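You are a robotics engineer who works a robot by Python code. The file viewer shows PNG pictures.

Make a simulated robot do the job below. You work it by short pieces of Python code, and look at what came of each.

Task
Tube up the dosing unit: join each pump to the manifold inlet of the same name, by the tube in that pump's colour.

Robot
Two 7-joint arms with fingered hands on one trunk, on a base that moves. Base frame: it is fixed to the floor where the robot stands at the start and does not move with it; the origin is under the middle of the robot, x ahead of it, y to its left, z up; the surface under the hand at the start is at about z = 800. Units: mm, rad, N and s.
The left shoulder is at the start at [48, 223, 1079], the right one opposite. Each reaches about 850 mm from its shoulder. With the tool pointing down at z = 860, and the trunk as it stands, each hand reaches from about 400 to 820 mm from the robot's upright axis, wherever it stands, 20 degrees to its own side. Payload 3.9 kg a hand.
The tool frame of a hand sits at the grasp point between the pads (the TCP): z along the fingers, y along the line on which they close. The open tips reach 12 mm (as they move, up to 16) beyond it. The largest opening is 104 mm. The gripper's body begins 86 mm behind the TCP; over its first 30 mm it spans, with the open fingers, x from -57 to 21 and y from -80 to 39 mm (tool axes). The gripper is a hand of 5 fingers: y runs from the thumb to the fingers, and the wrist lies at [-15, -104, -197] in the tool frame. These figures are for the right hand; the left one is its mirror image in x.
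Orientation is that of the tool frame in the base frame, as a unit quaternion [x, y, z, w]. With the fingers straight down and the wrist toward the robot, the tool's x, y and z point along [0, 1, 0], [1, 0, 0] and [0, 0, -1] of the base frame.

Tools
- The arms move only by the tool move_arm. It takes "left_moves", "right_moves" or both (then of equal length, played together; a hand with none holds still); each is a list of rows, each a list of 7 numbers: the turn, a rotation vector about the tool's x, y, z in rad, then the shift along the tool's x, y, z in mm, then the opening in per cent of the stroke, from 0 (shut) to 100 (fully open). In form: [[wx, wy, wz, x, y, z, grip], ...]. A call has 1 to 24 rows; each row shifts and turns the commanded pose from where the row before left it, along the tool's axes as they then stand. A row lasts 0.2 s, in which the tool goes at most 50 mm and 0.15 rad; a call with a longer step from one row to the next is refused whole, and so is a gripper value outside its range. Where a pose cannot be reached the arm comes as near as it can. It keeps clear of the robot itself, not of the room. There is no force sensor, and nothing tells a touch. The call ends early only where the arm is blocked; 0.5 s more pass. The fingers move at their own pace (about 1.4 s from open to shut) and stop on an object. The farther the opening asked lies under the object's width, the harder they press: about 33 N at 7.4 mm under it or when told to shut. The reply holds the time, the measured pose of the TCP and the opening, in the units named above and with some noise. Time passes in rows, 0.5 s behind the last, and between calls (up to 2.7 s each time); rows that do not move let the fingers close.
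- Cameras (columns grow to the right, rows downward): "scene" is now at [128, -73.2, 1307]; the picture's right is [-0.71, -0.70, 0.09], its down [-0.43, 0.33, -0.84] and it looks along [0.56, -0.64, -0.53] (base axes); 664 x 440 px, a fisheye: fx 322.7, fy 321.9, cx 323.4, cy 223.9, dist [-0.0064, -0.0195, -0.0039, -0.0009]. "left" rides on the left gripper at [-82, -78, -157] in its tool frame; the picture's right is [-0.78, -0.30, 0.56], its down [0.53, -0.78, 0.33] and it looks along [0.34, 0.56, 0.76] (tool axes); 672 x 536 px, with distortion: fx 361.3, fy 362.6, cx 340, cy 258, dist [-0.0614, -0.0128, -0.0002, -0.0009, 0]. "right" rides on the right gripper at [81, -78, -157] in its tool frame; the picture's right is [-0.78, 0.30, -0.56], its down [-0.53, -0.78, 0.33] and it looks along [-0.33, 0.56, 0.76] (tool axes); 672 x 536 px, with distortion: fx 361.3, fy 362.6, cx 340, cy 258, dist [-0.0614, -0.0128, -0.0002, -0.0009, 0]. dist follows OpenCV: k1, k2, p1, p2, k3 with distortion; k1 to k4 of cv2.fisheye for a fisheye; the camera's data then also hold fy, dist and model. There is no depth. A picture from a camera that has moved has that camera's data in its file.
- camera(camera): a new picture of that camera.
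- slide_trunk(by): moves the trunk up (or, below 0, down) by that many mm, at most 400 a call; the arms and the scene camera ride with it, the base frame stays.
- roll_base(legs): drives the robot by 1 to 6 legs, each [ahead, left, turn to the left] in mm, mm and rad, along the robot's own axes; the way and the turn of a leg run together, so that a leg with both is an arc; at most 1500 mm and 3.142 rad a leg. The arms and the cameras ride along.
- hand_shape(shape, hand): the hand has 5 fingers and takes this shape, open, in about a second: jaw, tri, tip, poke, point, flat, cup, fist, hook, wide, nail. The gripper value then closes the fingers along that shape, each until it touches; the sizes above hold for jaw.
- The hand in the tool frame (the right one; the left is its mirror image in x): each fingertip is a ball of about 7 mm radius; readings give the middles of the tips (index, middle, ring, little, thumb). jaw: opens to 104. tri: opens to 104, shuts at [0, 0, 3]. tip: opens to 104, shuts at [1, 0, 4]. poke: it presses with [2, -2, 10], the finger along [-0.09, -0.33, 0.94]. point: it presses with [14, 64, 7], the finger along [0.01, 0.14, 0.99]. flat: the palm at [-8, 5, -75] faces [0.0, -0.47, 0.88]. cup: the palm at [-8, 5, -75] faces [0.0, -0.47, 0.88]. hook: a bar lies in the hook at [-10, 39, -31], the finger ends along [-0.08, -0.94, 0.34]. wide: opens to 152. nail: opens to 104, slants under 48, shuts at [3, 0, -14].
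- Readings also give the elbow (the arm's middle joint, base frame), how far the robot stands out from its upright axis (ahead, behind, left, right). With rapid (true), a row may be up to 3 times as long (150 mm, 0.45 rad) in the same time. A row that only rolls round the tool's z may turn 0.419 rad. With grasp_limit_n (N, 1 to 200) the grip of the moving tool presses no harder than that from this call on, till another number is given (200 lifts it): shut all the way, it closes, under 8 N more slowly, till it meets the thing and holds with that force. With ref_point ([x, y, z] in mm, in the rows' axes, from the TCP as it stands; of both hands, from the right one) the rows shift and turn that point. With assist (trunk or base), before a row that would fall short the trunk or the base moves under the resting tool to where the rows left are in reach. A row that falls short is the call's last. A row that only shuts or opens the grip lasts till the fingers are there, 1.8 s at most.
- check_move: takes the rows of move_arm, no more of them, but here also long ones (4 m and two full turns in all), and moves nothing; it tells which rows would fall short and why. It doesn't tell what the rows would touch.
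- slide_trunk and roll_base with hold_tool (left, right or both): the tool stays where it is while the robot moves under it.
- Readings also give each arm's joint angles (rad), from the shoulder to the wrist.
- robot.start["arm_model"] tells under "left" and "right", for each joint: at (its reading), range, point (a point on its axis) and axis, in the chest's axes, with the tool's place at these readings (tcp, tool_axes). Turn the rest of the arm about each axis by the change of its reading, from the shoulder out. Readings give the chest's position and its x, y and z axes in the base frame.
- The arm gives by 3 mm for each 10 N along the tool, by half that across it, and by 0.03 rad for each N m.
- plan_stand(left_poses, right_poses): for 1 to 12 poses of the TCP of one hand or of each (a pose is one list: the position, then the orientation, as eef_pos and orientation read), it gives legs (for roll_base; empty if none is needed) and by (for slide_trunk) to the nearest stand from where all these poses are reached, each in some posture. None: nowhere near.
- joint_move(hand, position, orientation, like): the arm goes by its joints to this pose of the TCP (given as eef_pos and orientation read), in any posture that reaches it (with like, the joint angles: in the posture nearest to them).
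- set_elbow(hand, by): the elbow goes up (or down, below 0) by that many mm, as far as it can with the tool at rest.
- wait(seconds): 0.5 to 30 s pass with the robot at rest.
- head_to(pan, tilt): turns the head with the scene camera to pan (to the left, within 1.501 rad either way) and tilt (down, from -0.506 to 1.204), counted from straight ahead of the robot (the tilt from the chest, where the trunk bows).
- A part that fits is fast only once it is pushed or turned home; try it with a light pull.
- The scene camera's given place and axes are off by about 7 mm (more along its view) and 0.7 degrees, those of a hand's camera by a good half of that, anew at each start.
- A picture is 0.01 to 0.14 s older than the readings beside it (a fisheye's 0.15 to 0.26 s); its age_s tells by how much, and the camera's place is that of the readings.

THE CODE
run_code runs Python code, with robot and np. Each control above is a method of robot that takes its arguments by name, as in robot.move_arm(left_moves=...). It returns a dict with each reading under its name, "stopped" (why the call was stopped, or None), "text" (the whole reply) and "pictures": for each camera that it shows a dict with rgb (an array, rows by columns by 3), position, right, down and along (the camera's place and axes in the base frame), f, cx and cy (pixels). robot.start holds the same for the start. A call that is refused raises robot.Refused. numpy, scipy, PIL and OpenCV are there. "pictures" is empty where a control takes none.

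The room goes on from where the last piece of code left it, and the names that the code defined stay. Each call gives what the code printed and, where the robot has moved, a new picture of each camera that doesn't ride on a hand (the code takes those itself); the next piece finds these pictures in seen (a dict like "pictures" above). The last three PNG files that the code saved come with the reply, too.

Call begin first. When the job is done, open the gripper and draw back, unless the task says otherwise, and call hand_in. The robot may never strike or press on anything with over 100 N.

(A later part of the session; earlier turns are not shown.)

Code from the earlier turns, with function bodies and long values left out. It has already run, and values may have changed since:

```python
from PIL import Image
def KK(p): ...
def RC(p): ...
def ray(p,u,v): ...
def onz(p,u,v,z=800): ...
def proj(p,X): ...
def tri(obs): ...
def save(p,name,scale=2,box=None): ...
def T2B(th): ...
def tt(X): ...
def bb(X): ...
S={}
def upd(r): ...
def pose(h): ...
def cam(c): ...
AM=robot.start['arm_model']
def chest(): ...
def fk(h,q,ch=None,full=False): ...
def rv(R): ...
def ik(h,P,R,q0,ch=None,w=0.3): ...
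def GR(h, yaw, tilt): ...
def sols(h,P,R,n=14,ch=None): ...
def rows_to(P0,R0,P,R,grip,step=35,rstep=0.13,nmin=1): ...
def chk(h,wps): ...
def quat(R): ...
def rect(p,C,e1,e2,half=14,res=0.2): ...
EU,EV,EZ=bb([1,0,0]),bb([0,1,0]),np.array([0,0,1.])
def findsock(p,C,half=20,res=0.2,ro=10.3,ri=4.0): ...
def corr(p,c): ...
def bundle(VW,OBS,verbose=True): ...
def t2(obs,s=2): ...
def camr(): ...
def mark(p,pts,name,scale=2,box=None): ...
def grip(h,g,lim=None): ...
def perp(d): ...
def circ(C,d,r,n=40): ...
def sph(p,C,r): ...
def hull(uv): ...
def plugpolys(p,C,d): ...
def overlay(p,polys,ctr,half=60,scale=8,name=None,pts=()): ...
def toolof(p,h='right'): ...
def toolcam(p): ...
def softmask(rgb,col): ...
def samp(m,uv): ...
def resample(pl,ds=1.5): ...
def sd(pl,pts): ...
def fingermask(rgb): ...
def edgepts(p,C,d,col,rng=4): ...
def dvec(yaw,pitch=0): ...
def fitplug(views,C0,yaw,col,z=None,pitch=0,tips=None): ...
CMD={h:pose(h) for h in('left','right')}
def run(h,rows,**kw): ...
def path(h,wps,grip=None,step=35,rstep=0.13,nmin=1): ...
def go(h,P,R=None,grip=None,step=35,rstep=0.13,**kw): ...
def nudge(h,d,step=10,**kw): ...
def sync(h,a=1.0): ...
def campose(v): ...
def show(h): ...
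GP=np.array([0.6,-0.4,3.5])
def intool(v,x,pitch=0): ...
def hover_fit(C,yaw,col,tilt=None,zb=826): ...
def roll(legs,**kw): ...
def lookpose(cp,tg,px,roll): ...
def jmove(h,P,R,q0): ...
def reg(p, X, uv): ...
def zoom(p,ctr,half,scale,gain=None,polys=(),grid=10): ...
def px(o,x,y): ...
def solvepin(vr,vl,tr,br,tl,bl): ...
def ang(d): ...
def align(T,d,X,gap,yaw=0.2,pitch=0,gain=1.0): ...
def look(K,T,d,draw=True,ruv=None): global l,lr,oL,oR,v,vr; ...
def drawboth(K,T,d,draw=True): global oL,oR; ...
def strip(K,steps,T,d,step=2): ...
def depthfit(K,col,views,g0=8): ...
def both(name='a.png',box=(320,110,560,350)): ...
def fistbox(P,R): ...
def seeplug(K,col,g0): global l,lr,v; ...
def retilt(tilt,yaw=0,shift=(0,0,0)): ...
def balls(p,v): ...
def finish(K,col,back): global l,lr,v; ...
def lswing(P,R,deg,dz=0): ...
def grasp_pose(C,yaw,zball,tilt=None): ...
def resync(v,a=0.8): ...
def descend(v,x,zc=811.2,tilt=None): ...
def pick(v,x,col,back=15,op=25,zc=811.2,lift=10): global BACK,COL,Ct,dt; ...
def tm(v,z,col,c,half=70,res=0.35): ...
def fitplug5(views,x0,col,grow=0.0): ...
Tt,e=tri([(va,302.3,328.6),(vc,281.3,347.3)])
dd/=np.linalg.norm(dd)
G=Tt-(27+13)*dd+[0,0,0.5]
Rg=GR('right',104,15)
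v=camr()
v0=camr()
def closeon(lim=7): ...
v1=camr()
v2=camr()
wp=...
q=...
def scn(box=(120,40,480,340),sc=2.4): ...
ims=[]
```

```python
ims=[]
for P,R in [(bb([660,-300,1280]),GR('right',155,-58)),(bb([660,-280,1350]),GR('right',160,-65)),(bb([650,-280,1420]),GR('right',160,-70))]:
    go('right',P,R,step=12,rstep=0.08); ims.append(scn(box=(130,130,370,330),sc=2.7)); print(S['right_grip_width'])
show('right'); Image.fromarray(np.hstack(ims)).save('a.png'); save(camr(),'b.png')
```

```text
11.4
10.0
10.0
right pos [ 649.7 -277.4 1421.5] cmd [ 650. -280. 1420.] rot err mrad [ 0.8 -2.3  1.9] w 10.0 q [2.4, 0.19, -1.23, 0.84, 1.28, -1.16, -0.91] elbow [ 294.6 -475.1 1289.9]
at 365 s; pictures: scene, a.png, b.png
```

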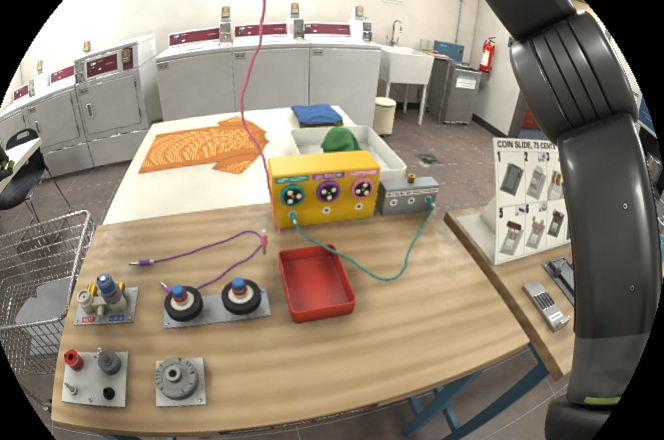

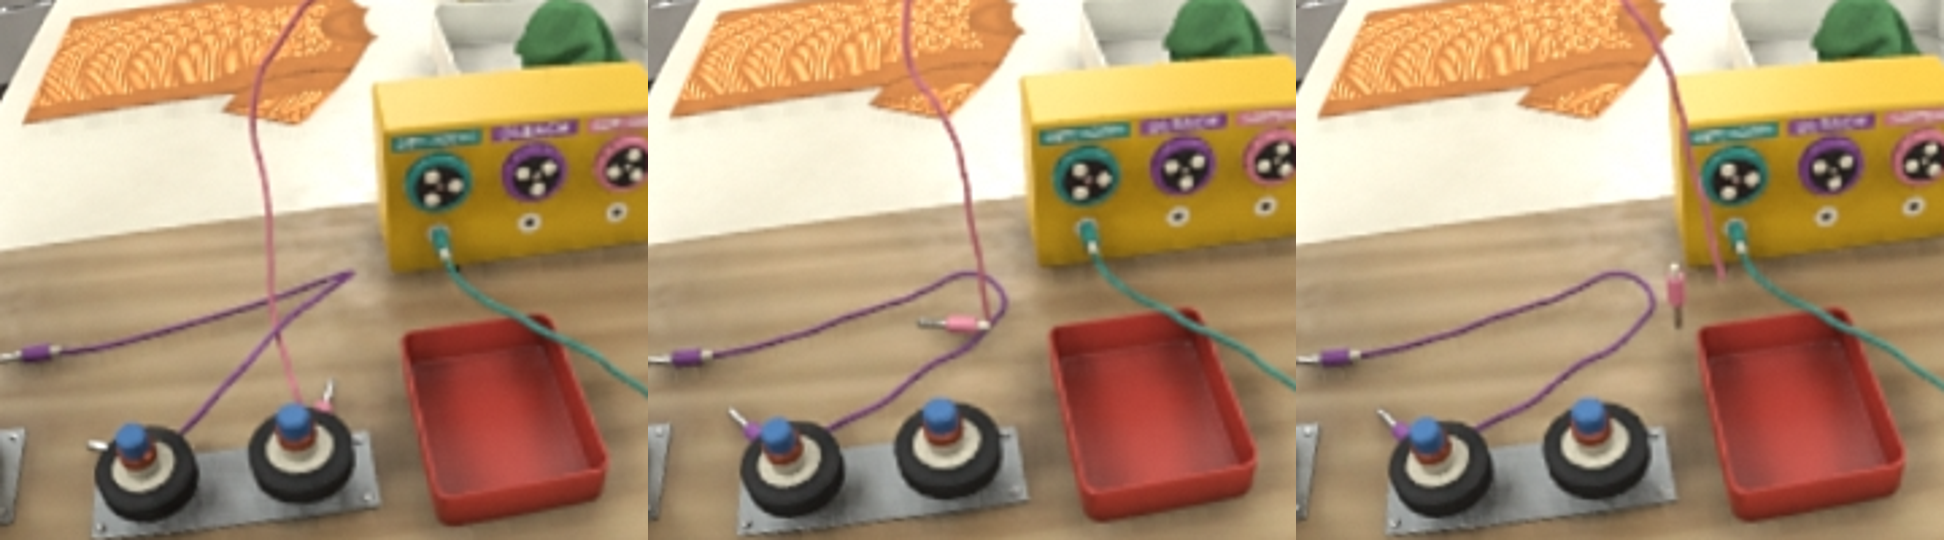

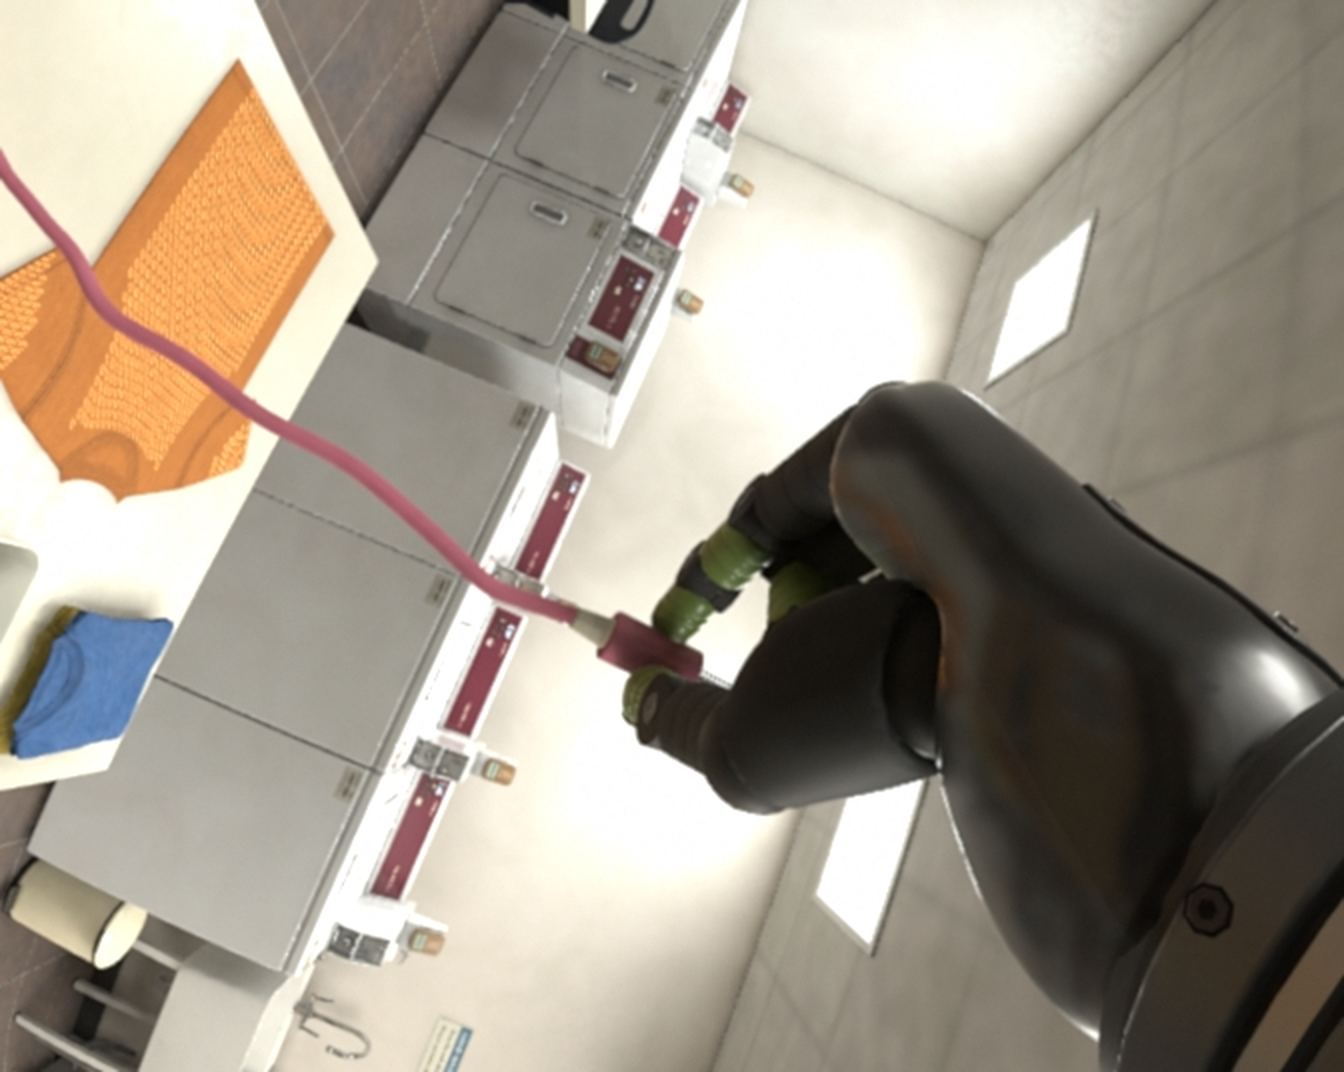

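```python
go('right',bb([625,-280,1465]),GR('right',160,-75),step=8); upd(robot.wait(seconds=2)); show('right')
s1=cam('scene'); a=scn(box=(180,130,420,330),sc=3.5); upd(robot.wait(seconds=0.7)); b=scn(box=(180,130,420,330),sc=3.5)
Image.fromarray(np.hstack([a,b])).save('a.png')
print([proj(s1,bb([625,-280,z]))[0] for z in (801,820,840,860,880,900)])
```

```text
right pos [ 623.8 -278.5 1464.9] cmd [ 625. -280. 1465.] rot err mrad [ 1.2 -1.5 -0.7] w 10.5 q [2.46, 0.17, -1.21, 0.82, 1.25, -1.17, -0.95] elbow [ 279.3 -469.3 1307.2]
[array([283.8, 264.2]), array([283.3, 257.9]), array([282.8, 250.9]), array([282.3, 243.7]), array([281.8, 236.2]), array([281.3, 228.3])]
at 373 s; pictures: scene, a.png
```

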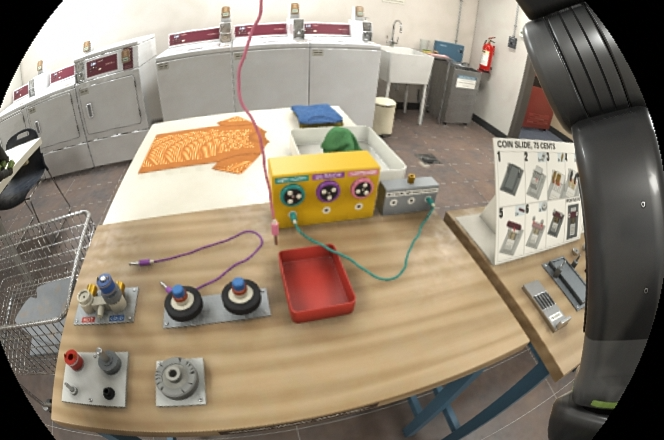

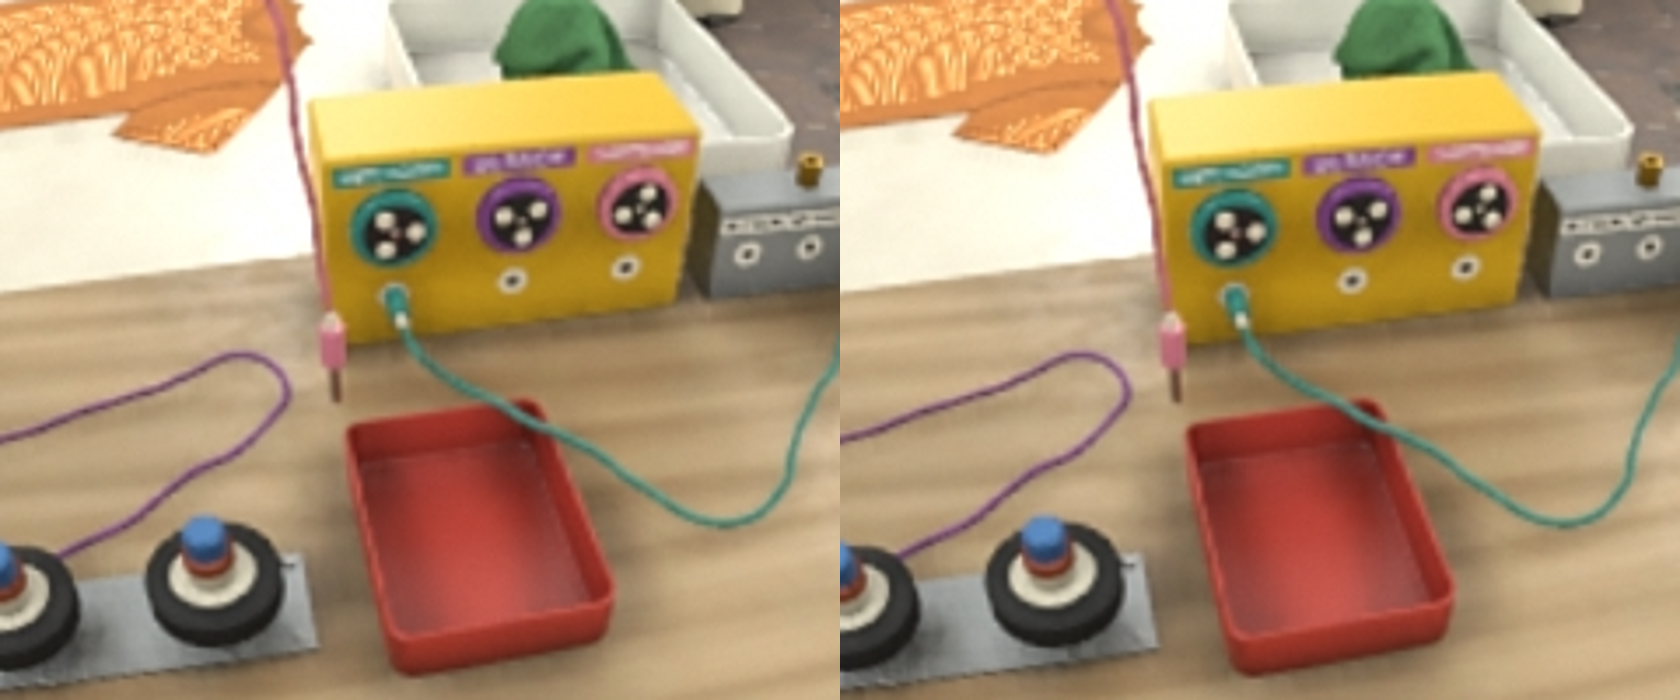

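```python
s=cam('scene'); save(s,'s.png',2)
v=camr(); save(v,'r.png',1.5)
show('right'); show('left')
```

```text
right pos [ 623.8 -278.5 1464.9] cmd [ 625. -280. 1465.] rot err mrad [ 1.2 -1.5 -0.7] w 10.5 q [2.46, 0.17, -1.21, 0.82, 1.25, -1.17, -0.95] elbow [ 279.3 -469.3 1307.2]
left pos [ 671.9  306.2 1091.6] cmd [ 676.7  307.3 1095.3] rot err mrad [-1.8 -1.1 -4.6] w 0.2 q [2.39, 1.16, -2.18, 1.32, -1.72, 0.42, -2.77] elbow [ 170.6  307.1 1160.1]
at 373 s; pictures: s.png, r.png
```

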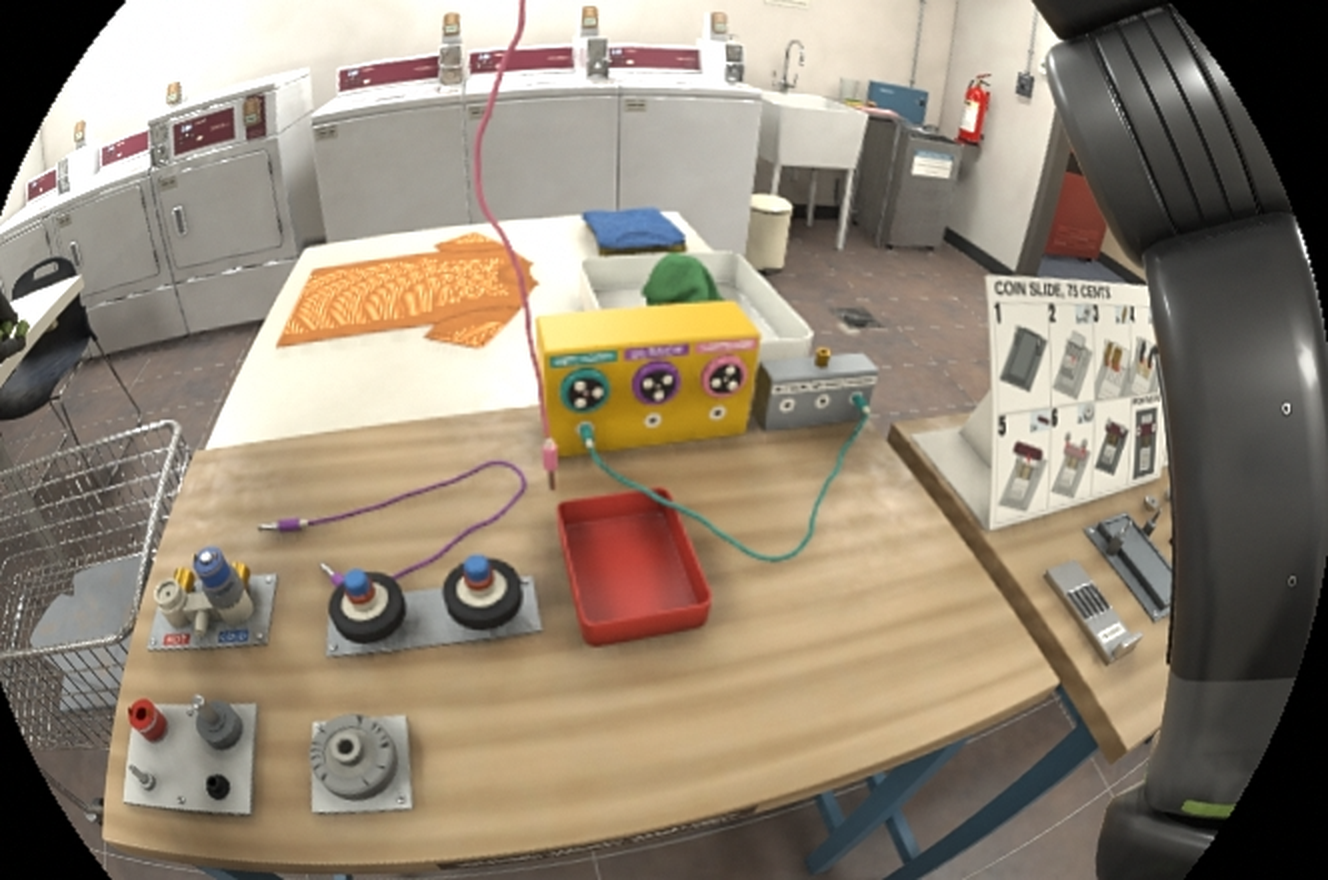

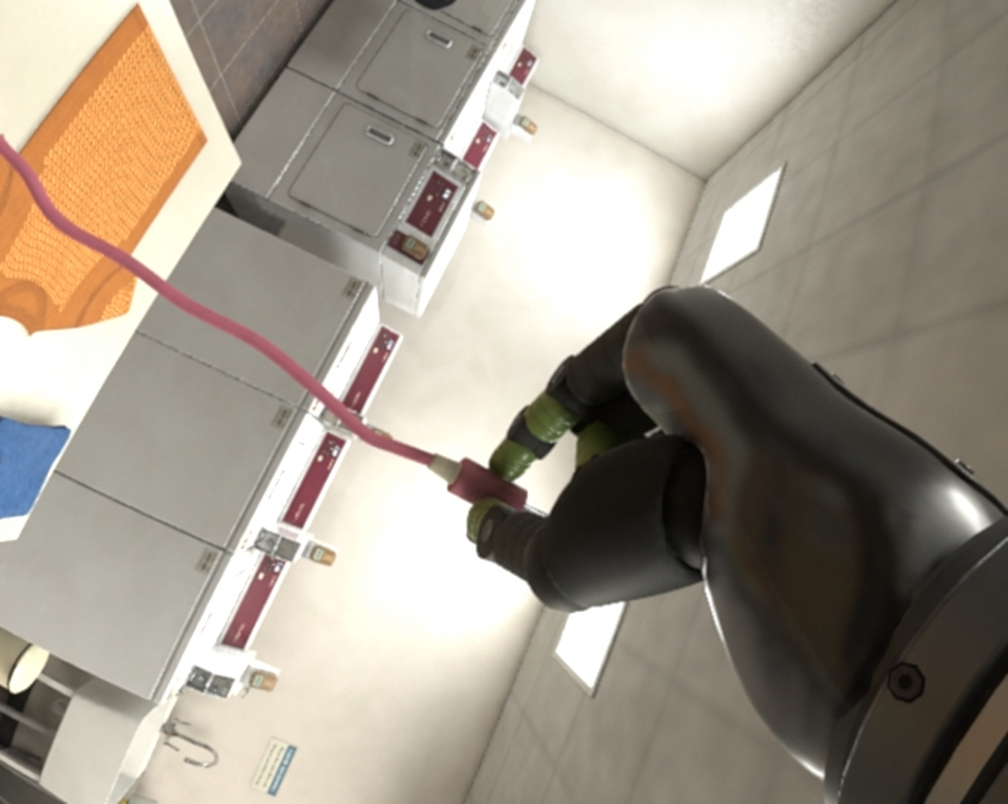

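```python
R=CMD['right'][1]
chk('right',[(bb([615,-290,1480]),R),(bb([615,-420,1480]),GR('right',162,-74)),(bb([615,-560,1478]),GR('right',165,-72)),(bb([650,-560,1420]),GR('right',165,-68))])
print(S['robot x, y, heading'], tt([*S['robot x, y, heading'][:2],0]))
```

```text
6 rows: every row is in reach
right fingertips at the last pose, as now bent (base frame): [[413.0, -748.0, 1419.0], [360.0, -726.0, 1451.0], [359.0, -729.0, 1470.0], [358.0, -728.0, 1482.0], [398.0, -765.0, 1419.0]]
[-70.0, -193.1, -0.372] [   4.6 -205.3    0. ]
at 373 s; pictures: scene
```

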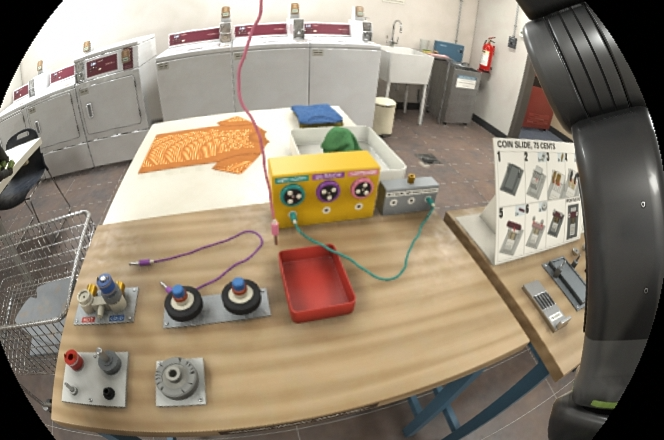

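```python
R=CMD['right'][1]
run('right',path('right',[(bb([615,-290,1480]),R),(bb([615,-420,1480]),GR('right',162,-74)),(bb([615,-560,1478]),GR('right',165,-72))],step=12))
upd(robot.wait(seconds=1.0))
show('right')
s=cam('scene'); save(s,'s.png',3,box=(200,0,560,340))
```

```text
right pos [ 613.8 -559.  1478.2] cmd [ 615. -560. 1478.] rot err mrad [ 4.9 -6.  -2.8] w 11.9 q [2.51, 0.47, -1.01, 0.43, 1.5, -1.36, -1.68] elbow [ 247.9 -567.  1303.2]
at 382 s; pictures: scene, s.png
```

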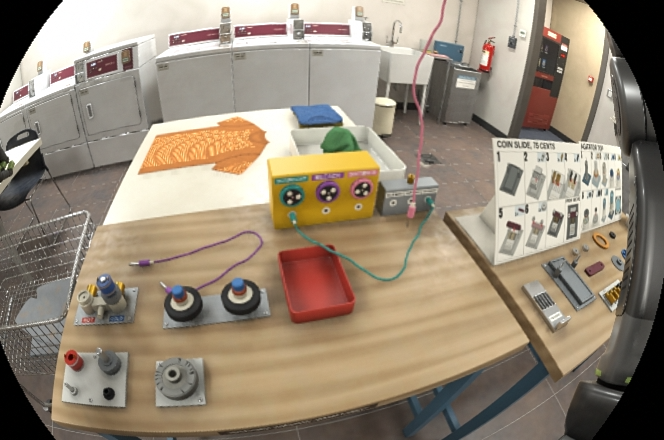

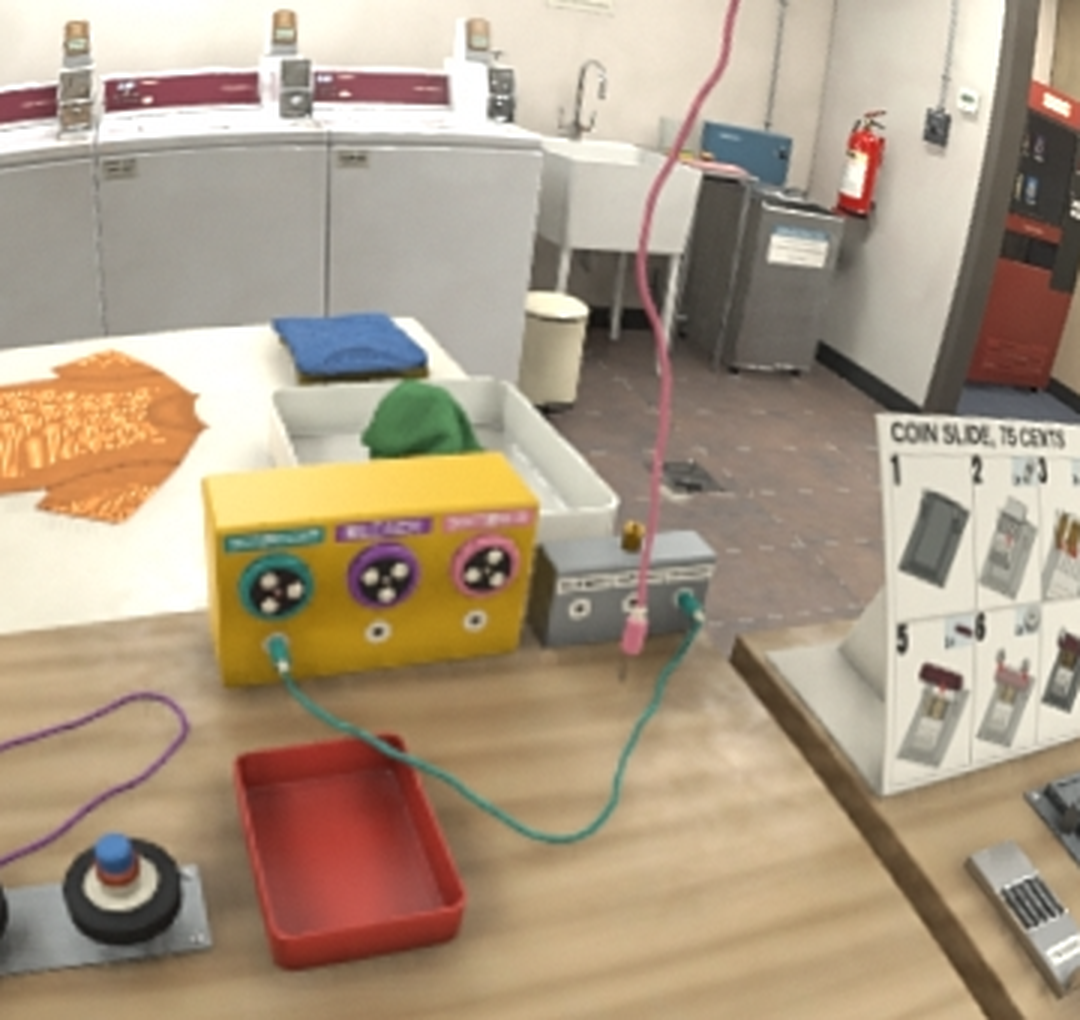

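```python
for z in (860,870,880): print(z,tt(onz(s,407.7,226.7,z)))
run('right',path('right',[(bb([650,-565,1440]),GR('right',165,-70)),(bb([660,-568,1418]),GR('right',165,-68))],step=8))
upd(robot.wait(seconds=1.5))
show('right')
s=cam('scene'); save(s,'s.png',5,box=(300,140,500,320))
```

```text
860 [ 622.8 -556.   860. ]
870 [ 612.  -548.5  870. ]
880 [ 601.2 -541.   880. ]
right pos [ 658.7 -566.7 1418.3] cmd [ 660. -568. 1418.] rot err mrad [ 2.9 -8.3 -4. ] w 11.1 q [2.39, 0.49, -0.99, 0.44, 1.5, -1.32, -1.7] elbow [ 270.2 -568.1 1277.5]
at 386 s; pictures: scene, s.png
```

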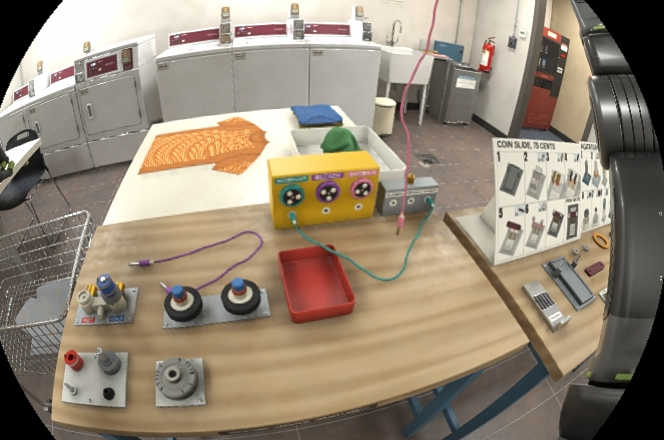

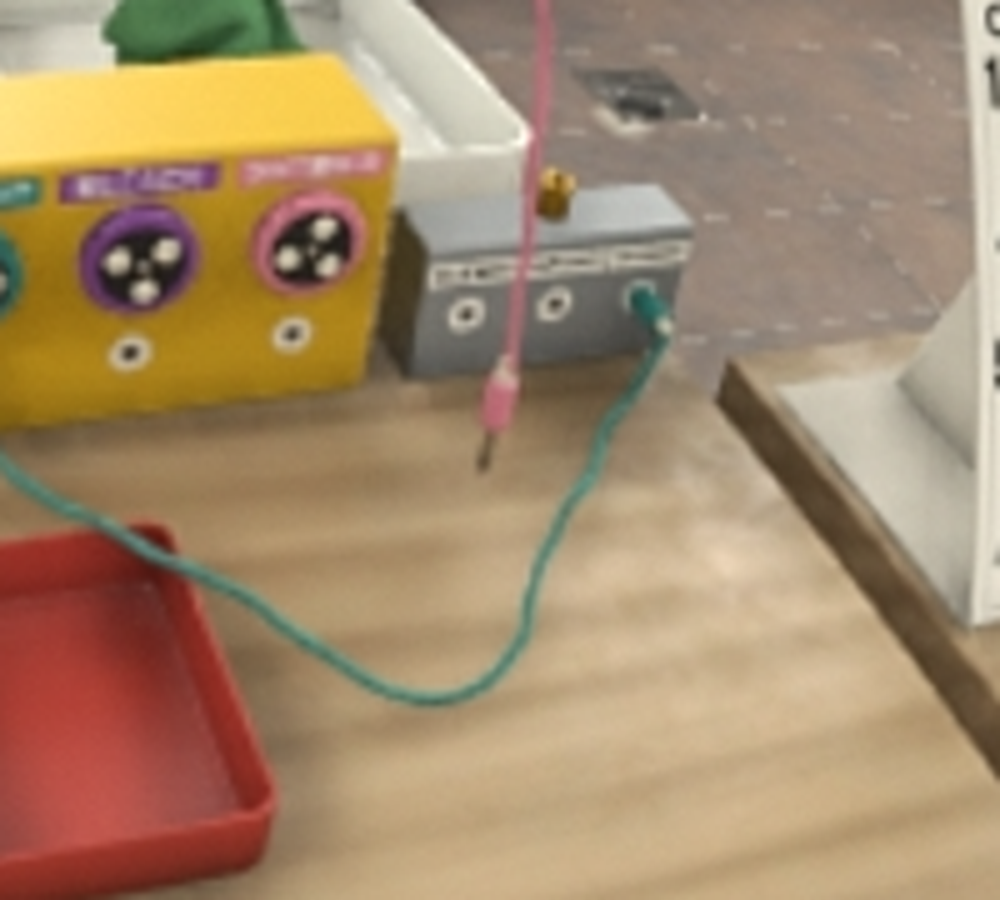

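```python
for z in (801,805,812): print(z,tt(onz(s,396.6,234,z)))
run('right',path('right',[(bb([658,-568,1405]),GR('right',165,-68)),(bb([610,-572,1390]),GR('right',166,-67)),(bb([570,-575,1345]),GR('right',168,-64))],step=8))
upd(robot.wait(seconds=0.5))
show('right')
s=cam('scene'); save(s,'s.png',5,box=(300,140,500,320))
```

```text
801 [ 666.6 -559.8  801. ]
805 [ 662.5 -557.2  805. ]
812 [ 655.2 -552.5  812. ]
right pos [ 569.6 -572.9 1346.4] cmd [ 570. -575. 1345.] rot err mrad [ 5.7 -2.8 -3.7] w 9.9 q [2.22, 0.93, -1.02, 1.23, 1.67, -1.37, -1.33] elbow [ 222.2 -682.6 1187.3]
at 391 s; pictures: scene, s.png
```

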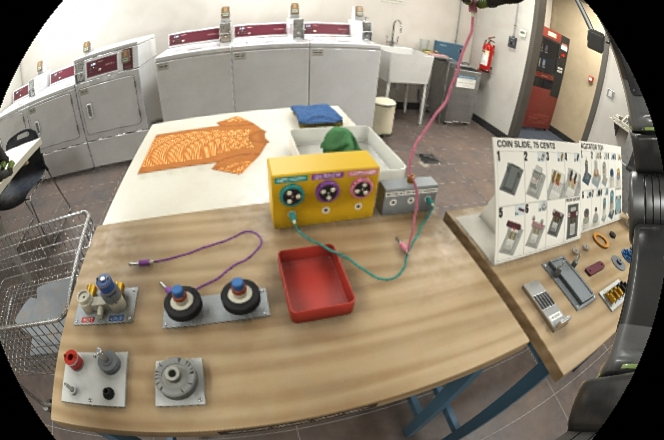

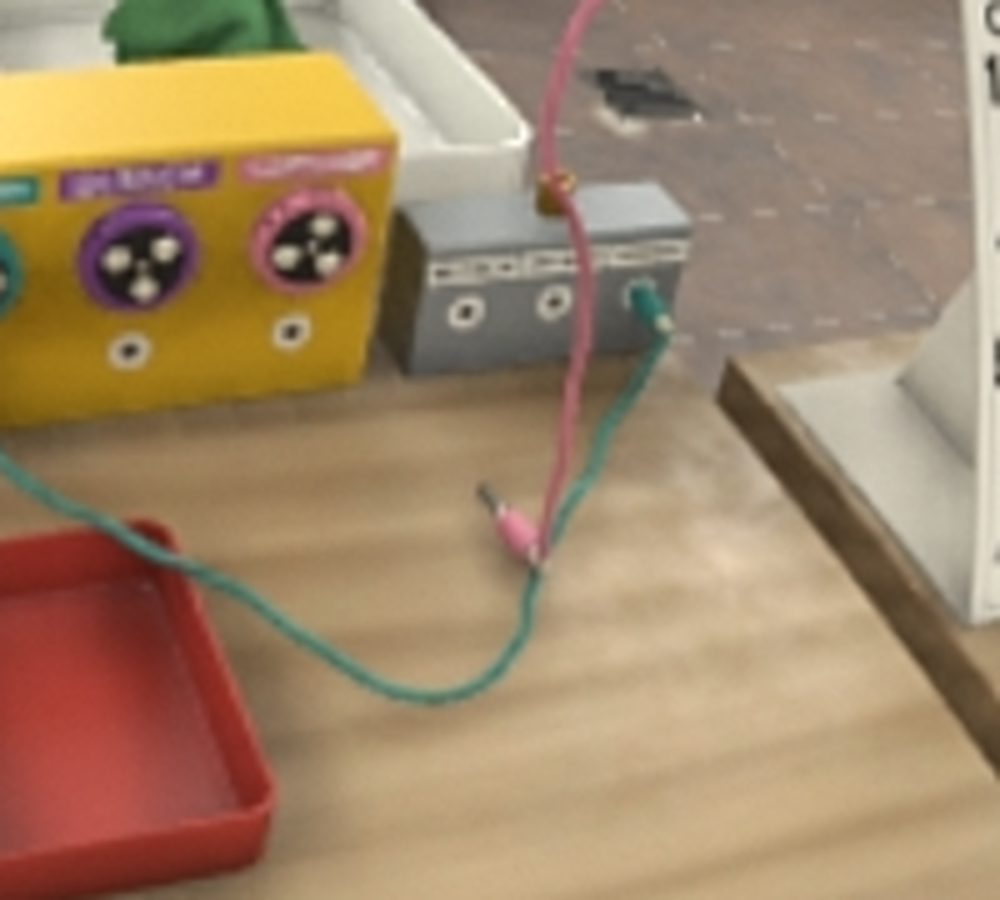

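```python
def sp(x,y,z=804,box=(300,140),sc=5): return tt(onz(s,box[0]+x/sc-.5,box[1]+y/sc-.5,z))
print('tip',sp(483,488,805),'front',sp(503,513,808),'rear',sp(532,550,812),'sleeve',sp(538,560,815))
for x,y in [(660,350),(620,410),(590,480),(555,530),(530,600),(515,650),(440,698),(330,655),(240,597)]:
    print((x,y),sp(x,y,804))
im,g=rect(s,bb([560,-520,805]),-EV,-EU,200,0.45); Image.fromarray(im).save('a.png')
```

```text
tip [ 650.8 -550.9  805. ] front [ 629.4 -551.1  808. ] rear [ 599.4 -551.4  812. ] sleeve [ 590.1 -549.3  815. ]
(660, 350) [ 735.2 -698.4  804. ]
(620, 410) [ 692.  -649.1  804. ]
(590, 480) [ 645.4 -607.1  804. ]
(555, 530) [ 616.7 -573.5  804. ]
(530, 600) [ 577.4 -541.9  804. ]
(515, 650) [ 551.1 -522.5  804. ]
(440, 698) [ 533.8 -480.   804. ]
(330, 655) [ 567.6 -443.5  804. ]
(240, 597) [ 608.8 -416.8  804. ]
at 391 s; pictures: a.png
```

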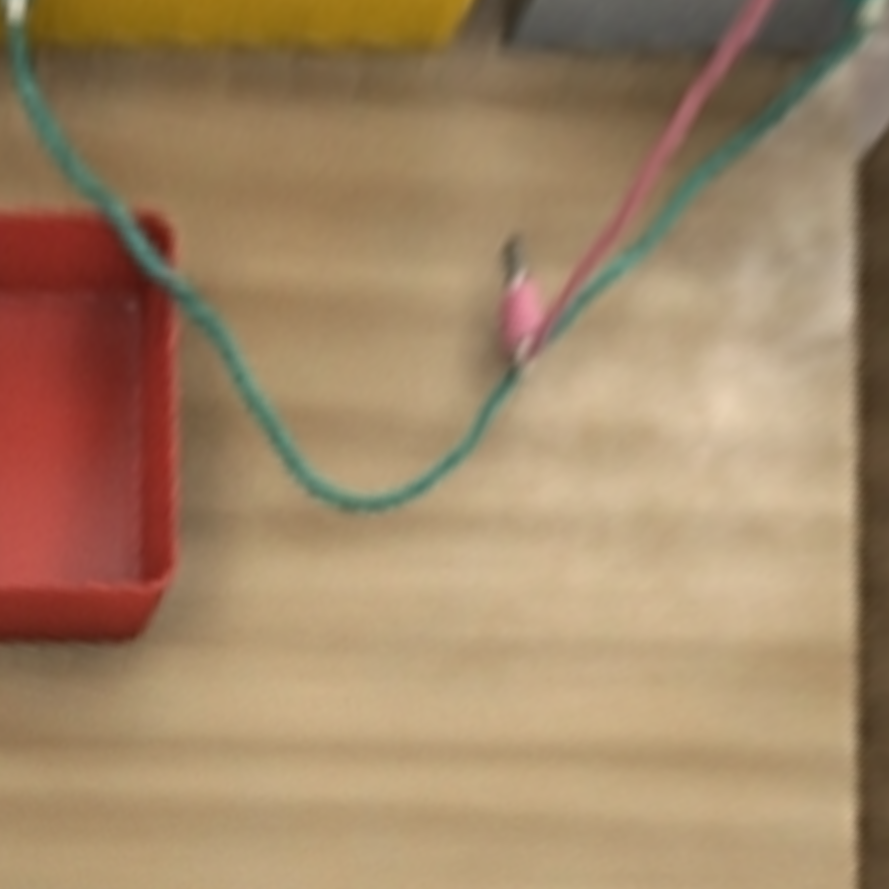

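```python
print({k:S[k] for k in S if 'stand' in k or 'ahead' in k or 'chest' in k})
run('right',path('right',[(bb([610,-570,1392]),GR('right',166,-67)),(bb([650,-560,1428]),GR('right',165,-68)),(bb([685,-545,1420]),GR('right',165,-68))],step=8))
upd(robot.wait(seconds=1.5))
show('right')
s=cam('scene'); save(s,'s.png',5,box=(300,140,500,320))
```

```text
{'stands out': [687.0, 415.0, 586.0, 549.0], 'chest position': [-65.8, -196.8, 1083.0], 'chest axes': [[0.9233, -0.3597, -0.1347], [0.363, 0.9318, -0.0004], [0.1257, -0.0486, 0.9909]]}
!! cmd reset; off [-8.4 -0.2  1.6] ['right hand out of reach, approached as far as the arm can: row 20 (row 20: the arm is stretched; short by 5.0 mm and 0.0 rad)']
right pos [ 676.6 -545.3 1421.5] cmd [ 676.6 -545.2 1421.6] rot err mrad [0. 0. 0.] w 9.9 q [2.45, 0.36, -1.09, 0.2, 1.6, -1.28, -1.8] elbow [ 272.1 -526.2 1294.9]
at 398 s; pictures: scene, s.png
```

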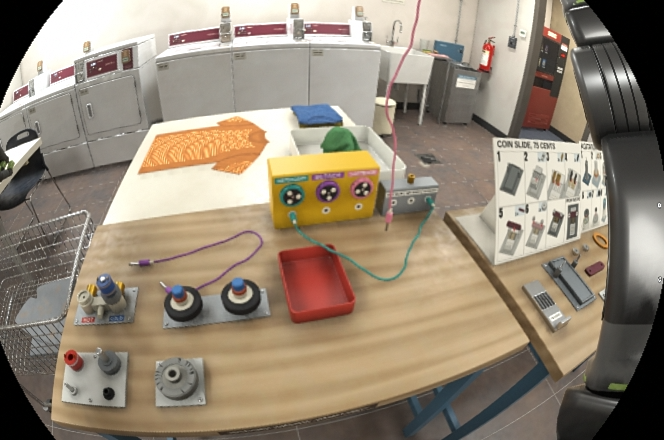

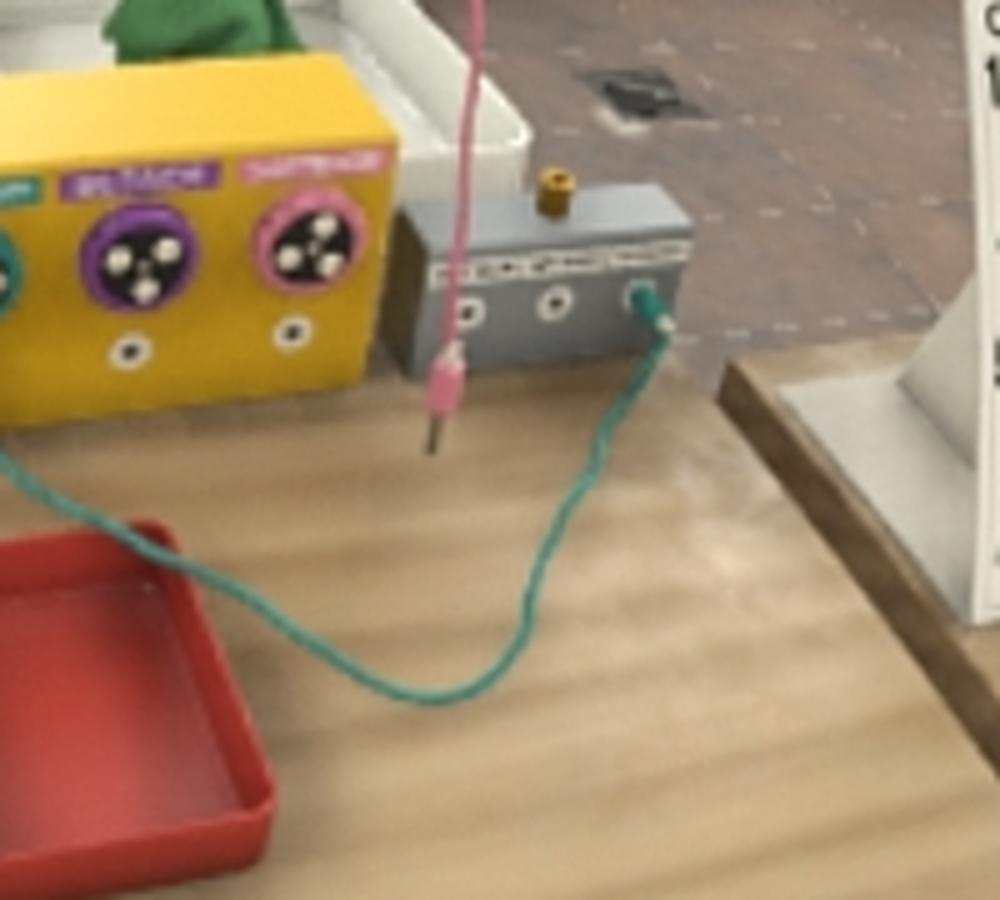

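```python
for z in (801,810): print(z,sp(431,452,z))
run('right',path('right',[(bb([676,-545,1402]),GR('right',165,-68)),(bb([640,-548,1382]),GR('right',166,-67)),(bb([610,-550,1340]),GR('right',168,-64)),(bb([560,-552,1270]),GR('right',170,-56))],step=8))
upd(robot.wait(seconds=0.5))
show('right')
s=cam('scene'); save(s,'s.png',3.5,box=(260,20,540,330))
```

```text
801 [ 686.1 -538.7  801. ]
810 [ 676.4 -533.   810. ]
right pos [ 558.6 -549.6 1269.8] cmd [ 560. -552. 1270.] rot err mrad [-3.   8.8  4. ] w 11.0 q [2.08, 1.03, -1.0, 1.42, 1.74, -1.36, -1.21] elbow [ 216.3 -702.2 1154.3]
at 406 s; pictures: scene, s.png
```

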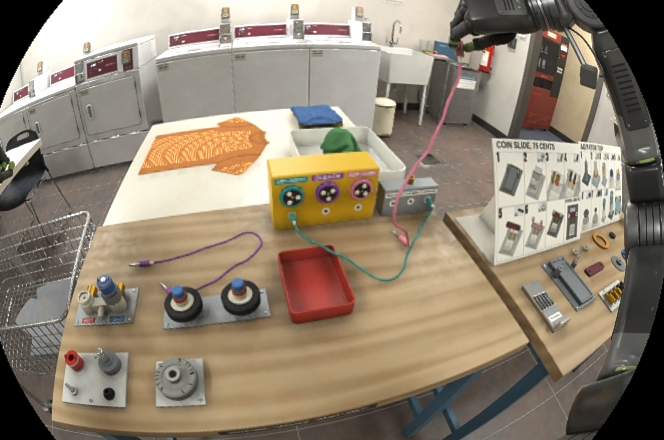

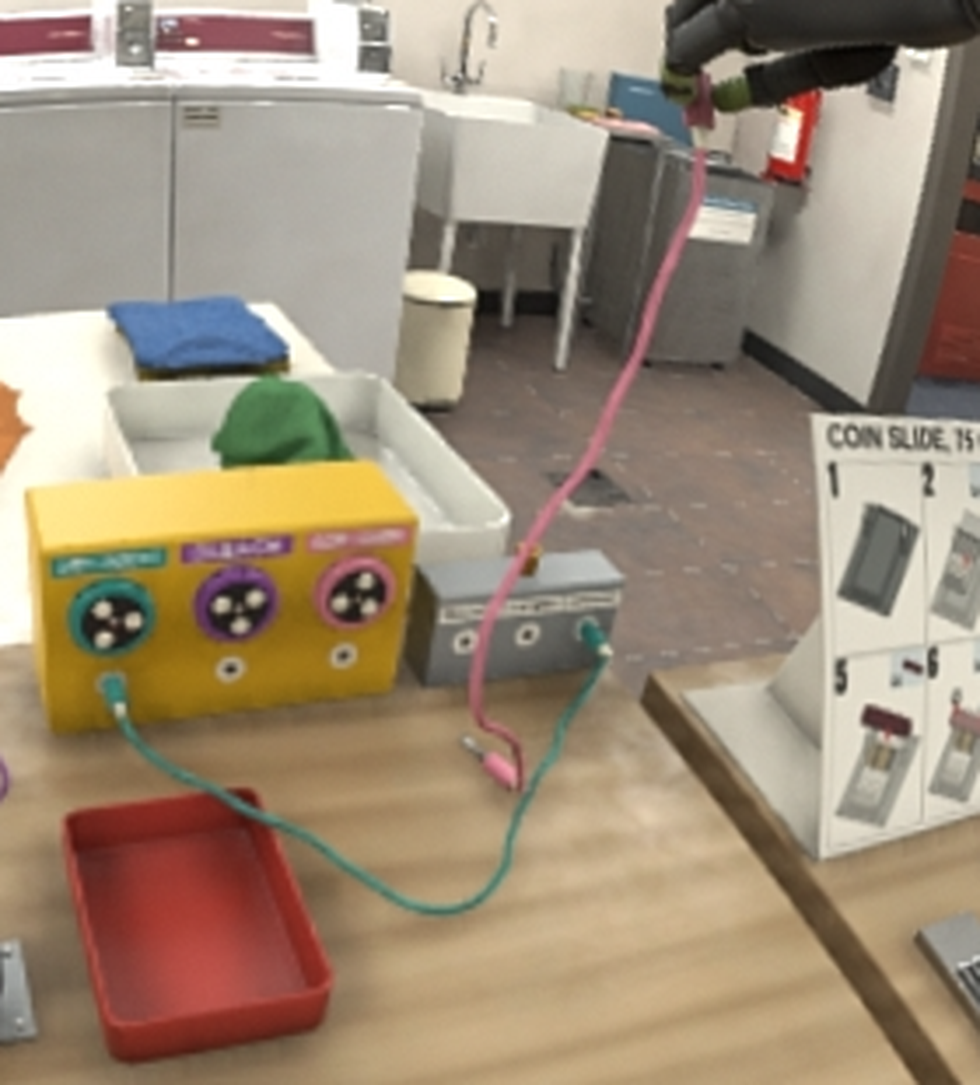

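```python
B=dict(box=(260,20),sc=3.5)
print('tip',sp(465,741,805,**B),'front',sp(486,760,808,**B),'rear',sp(516,783,808,**B))
W=[(bb([470,-560,1230]),GR('right',172,-45)),(bb([400,-560,1130]),GR('right',175,-25)),(bb([380,-540,1030]),GR('right',178,-15)),(bb([440,-490,950]),GR('right',180,-10)),(bb([540,-470,880]),GR('right',180,0)),(bb([610,-470,830]),GR('right',180,0))]
chk('right',W)
q=np.array(S['right_joint angles'])
for P,R in W:
    q,e=ik('right',P,R,q); print(np.round(q,2).tolist(),'%.1f'%e,tt(fk('right',q,None,True)[2][3]))
print(AM['right']['range'])
```

```text
tip [ 675.9 -552.5  805. ] front [ 650.9 -556.9  808. ] rear [ 624.7 -567.5  808. ]
8 rows: every row is in reach
right fingertips at the last pose, as now bent (base frame): [[399.0, -643.0, 826.0], [403.0, -659.0, 888.0], [419.0, -668.0, 894.0], [429.0, -673.0, 900.0], [391.0, -664.0, 826.0]]
[2.07, 1.21, -0.98, 1.61, 1.92, -1.52, -1.09] 0.0 [ 165.9 -728.1 1137.5]
[1.96, 1.39, -1.05, 1.78, 2.15, -1.6, -1.0] 0.0 [ 117.9 -746.7 1108.7]
[1.8, 1.49, -1.19, 1.94, 2.2, -1.47, -1.06] 0.0 [  90.3 -752.6 1091.6]
[1.66, 1.28, -1.3, 1.84, 2.09, -1.31, -1.07] 0.0 [ 160.6 -735.6 1080.2]
[1.59, 0.89, -1.38, 1.29, 2.08, -1.4, -1.21] 0.0 [ 267.9 -670.  1057.7]
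[1.55, 0.62, -1.4, 0.78, 2.07, -1.45, -1.47] 0.0 [ 323.3 -601.6 1039.8]
[[-1.15192, 2.96706], [-0.40143, 2.56563], [-2.56563, 2.56563], [0.03491, 2.51327], [-2.86234, 2.86234], [-2.00713, 2.00713], [-3.00197, 3.00197]]
at 406 s; pictures: scene
```

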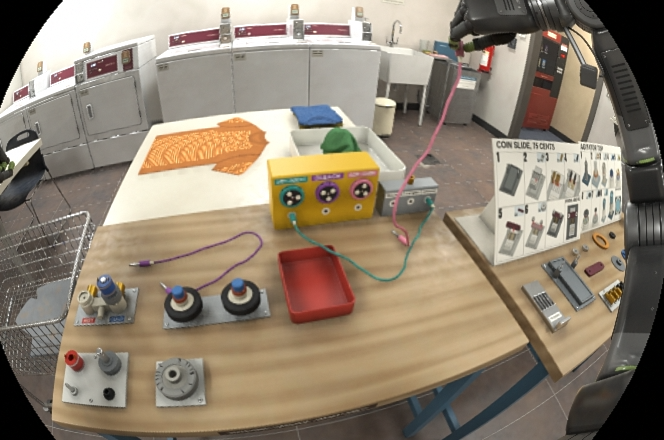

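```python
run('right',path('right',W[:2],step=12,rstep=0.06))
upd(robot.wait(seconds=0.5))
show('right')
s=cam('scene'); save(s,'s.png',3,box=(260,60,620,400))
```

```text
right pos [ 396.3 -558.  1130.9] cmd [ 400. -560. 1130.] rot err mrad [-7.1  3.4  3. ] w 0.2 q [1.94, 1.38, -1.02, 1.79, 2.15, -1.61, -0.98] elbow [ 117.3 -750.9 1106.4]
at 411 s; pictures: scene, s.png
```

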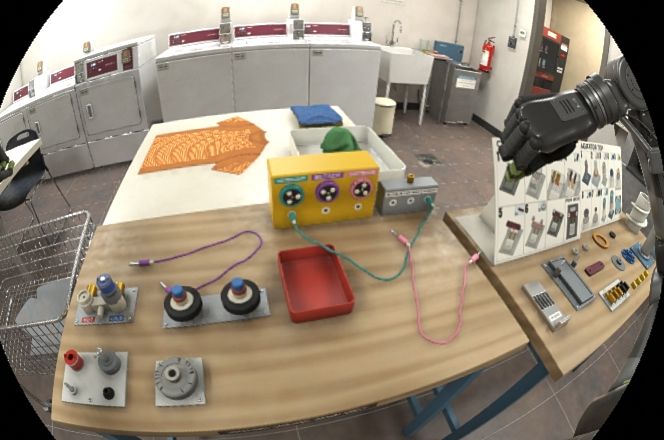

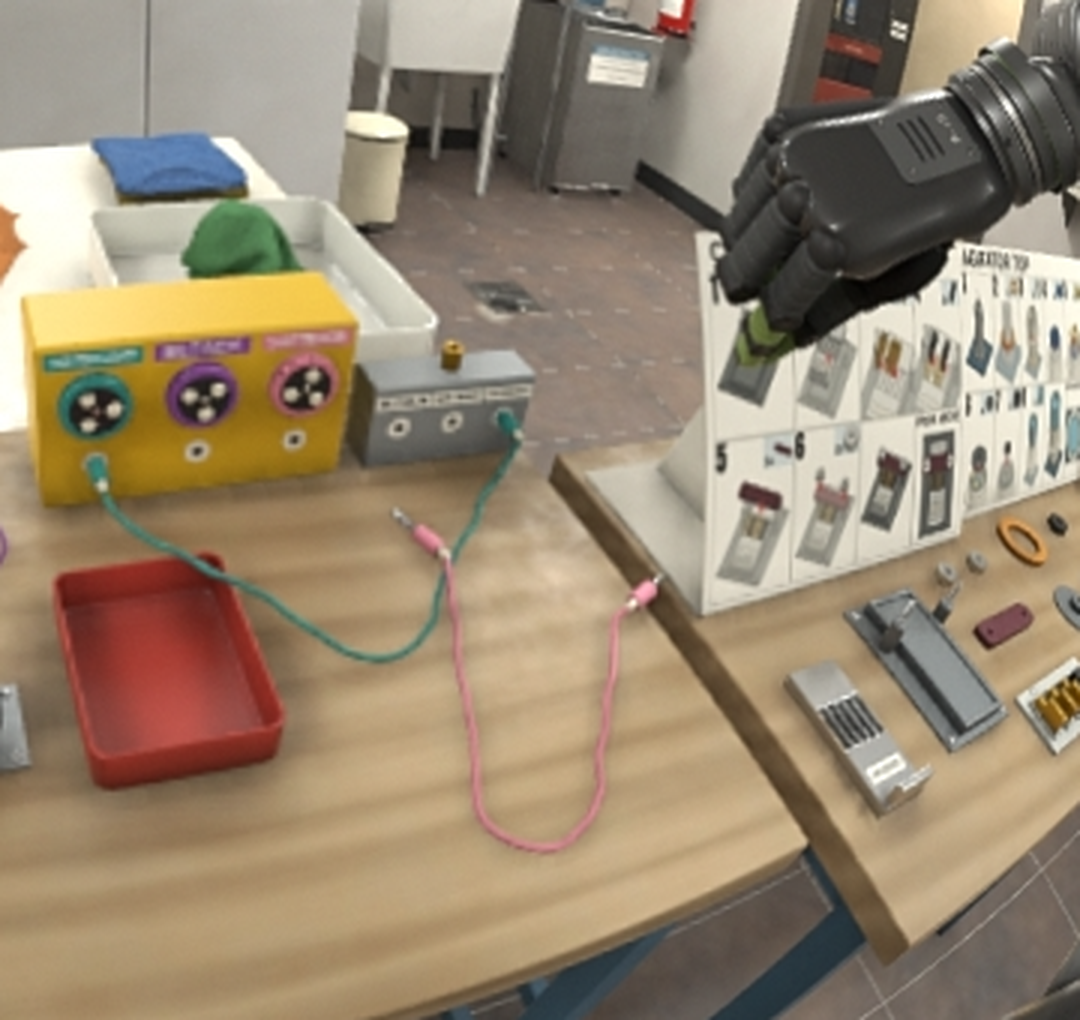

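```python
B=dict(box=(260,60),sc=3)
print('pink2 tip',sp(395,514,805,**B),'front',sp(418,531,808,**B),'rear',sp(441,549,808,**B))
print('pink1 tip',sp(660,578,808,**B),'front',sp(653,586,808,**B),'rear',sp(637,598,808,**B))
for x,y in [(455,620),(470,720),(480,810),(540,848),(595,810),(606,730),(617,630),(553,480),(805,845),(560,460),(905,945)]: print((x,y),sp(x,y,803,**B))
im,g=rect(s,bb([520,-600,805]),-EV,-EU,250,0.5); Image.fromarray(im).save('a.png')
v=camr(); save(v,'r.png',1.5)
REV=False; TILT=25
```

```text
pink2 tip [ 675.3 -549.2  805. ] front [ 648.7 -557.2  808. ] rear [ 624.9 -566.5  808. ]
pink1 tip [ 549.2 -735.4  808. ] front [ 542.9 -723.3  808. ] rear [ 534.9 -700.9  808. ]
(455, 620) [ 556.4 -547.   803. ]
(470, 720) [ 469.1 -517.4  803. ]
(480, 810) [ 402.  -493.4  803. ]
(540, 848) [ 364.4 -518.3  803. ]
(595, 810) [ 377.4 -567.   803. ]
(606, 730) [ 432.5 -608.1  803. ]
(617, 630) [ 513.3 -668.5  803. ]
(553, 480) [ 689.5 -713.   803. ]
(805, 845) [ 294.2 -703.1  803. ]
(560, 460) [ 714.8 -736.4  803. ]
(905, 945) [ 189.9 -735.   803. ]
at 411 s; pictures: a.png, r.png
```

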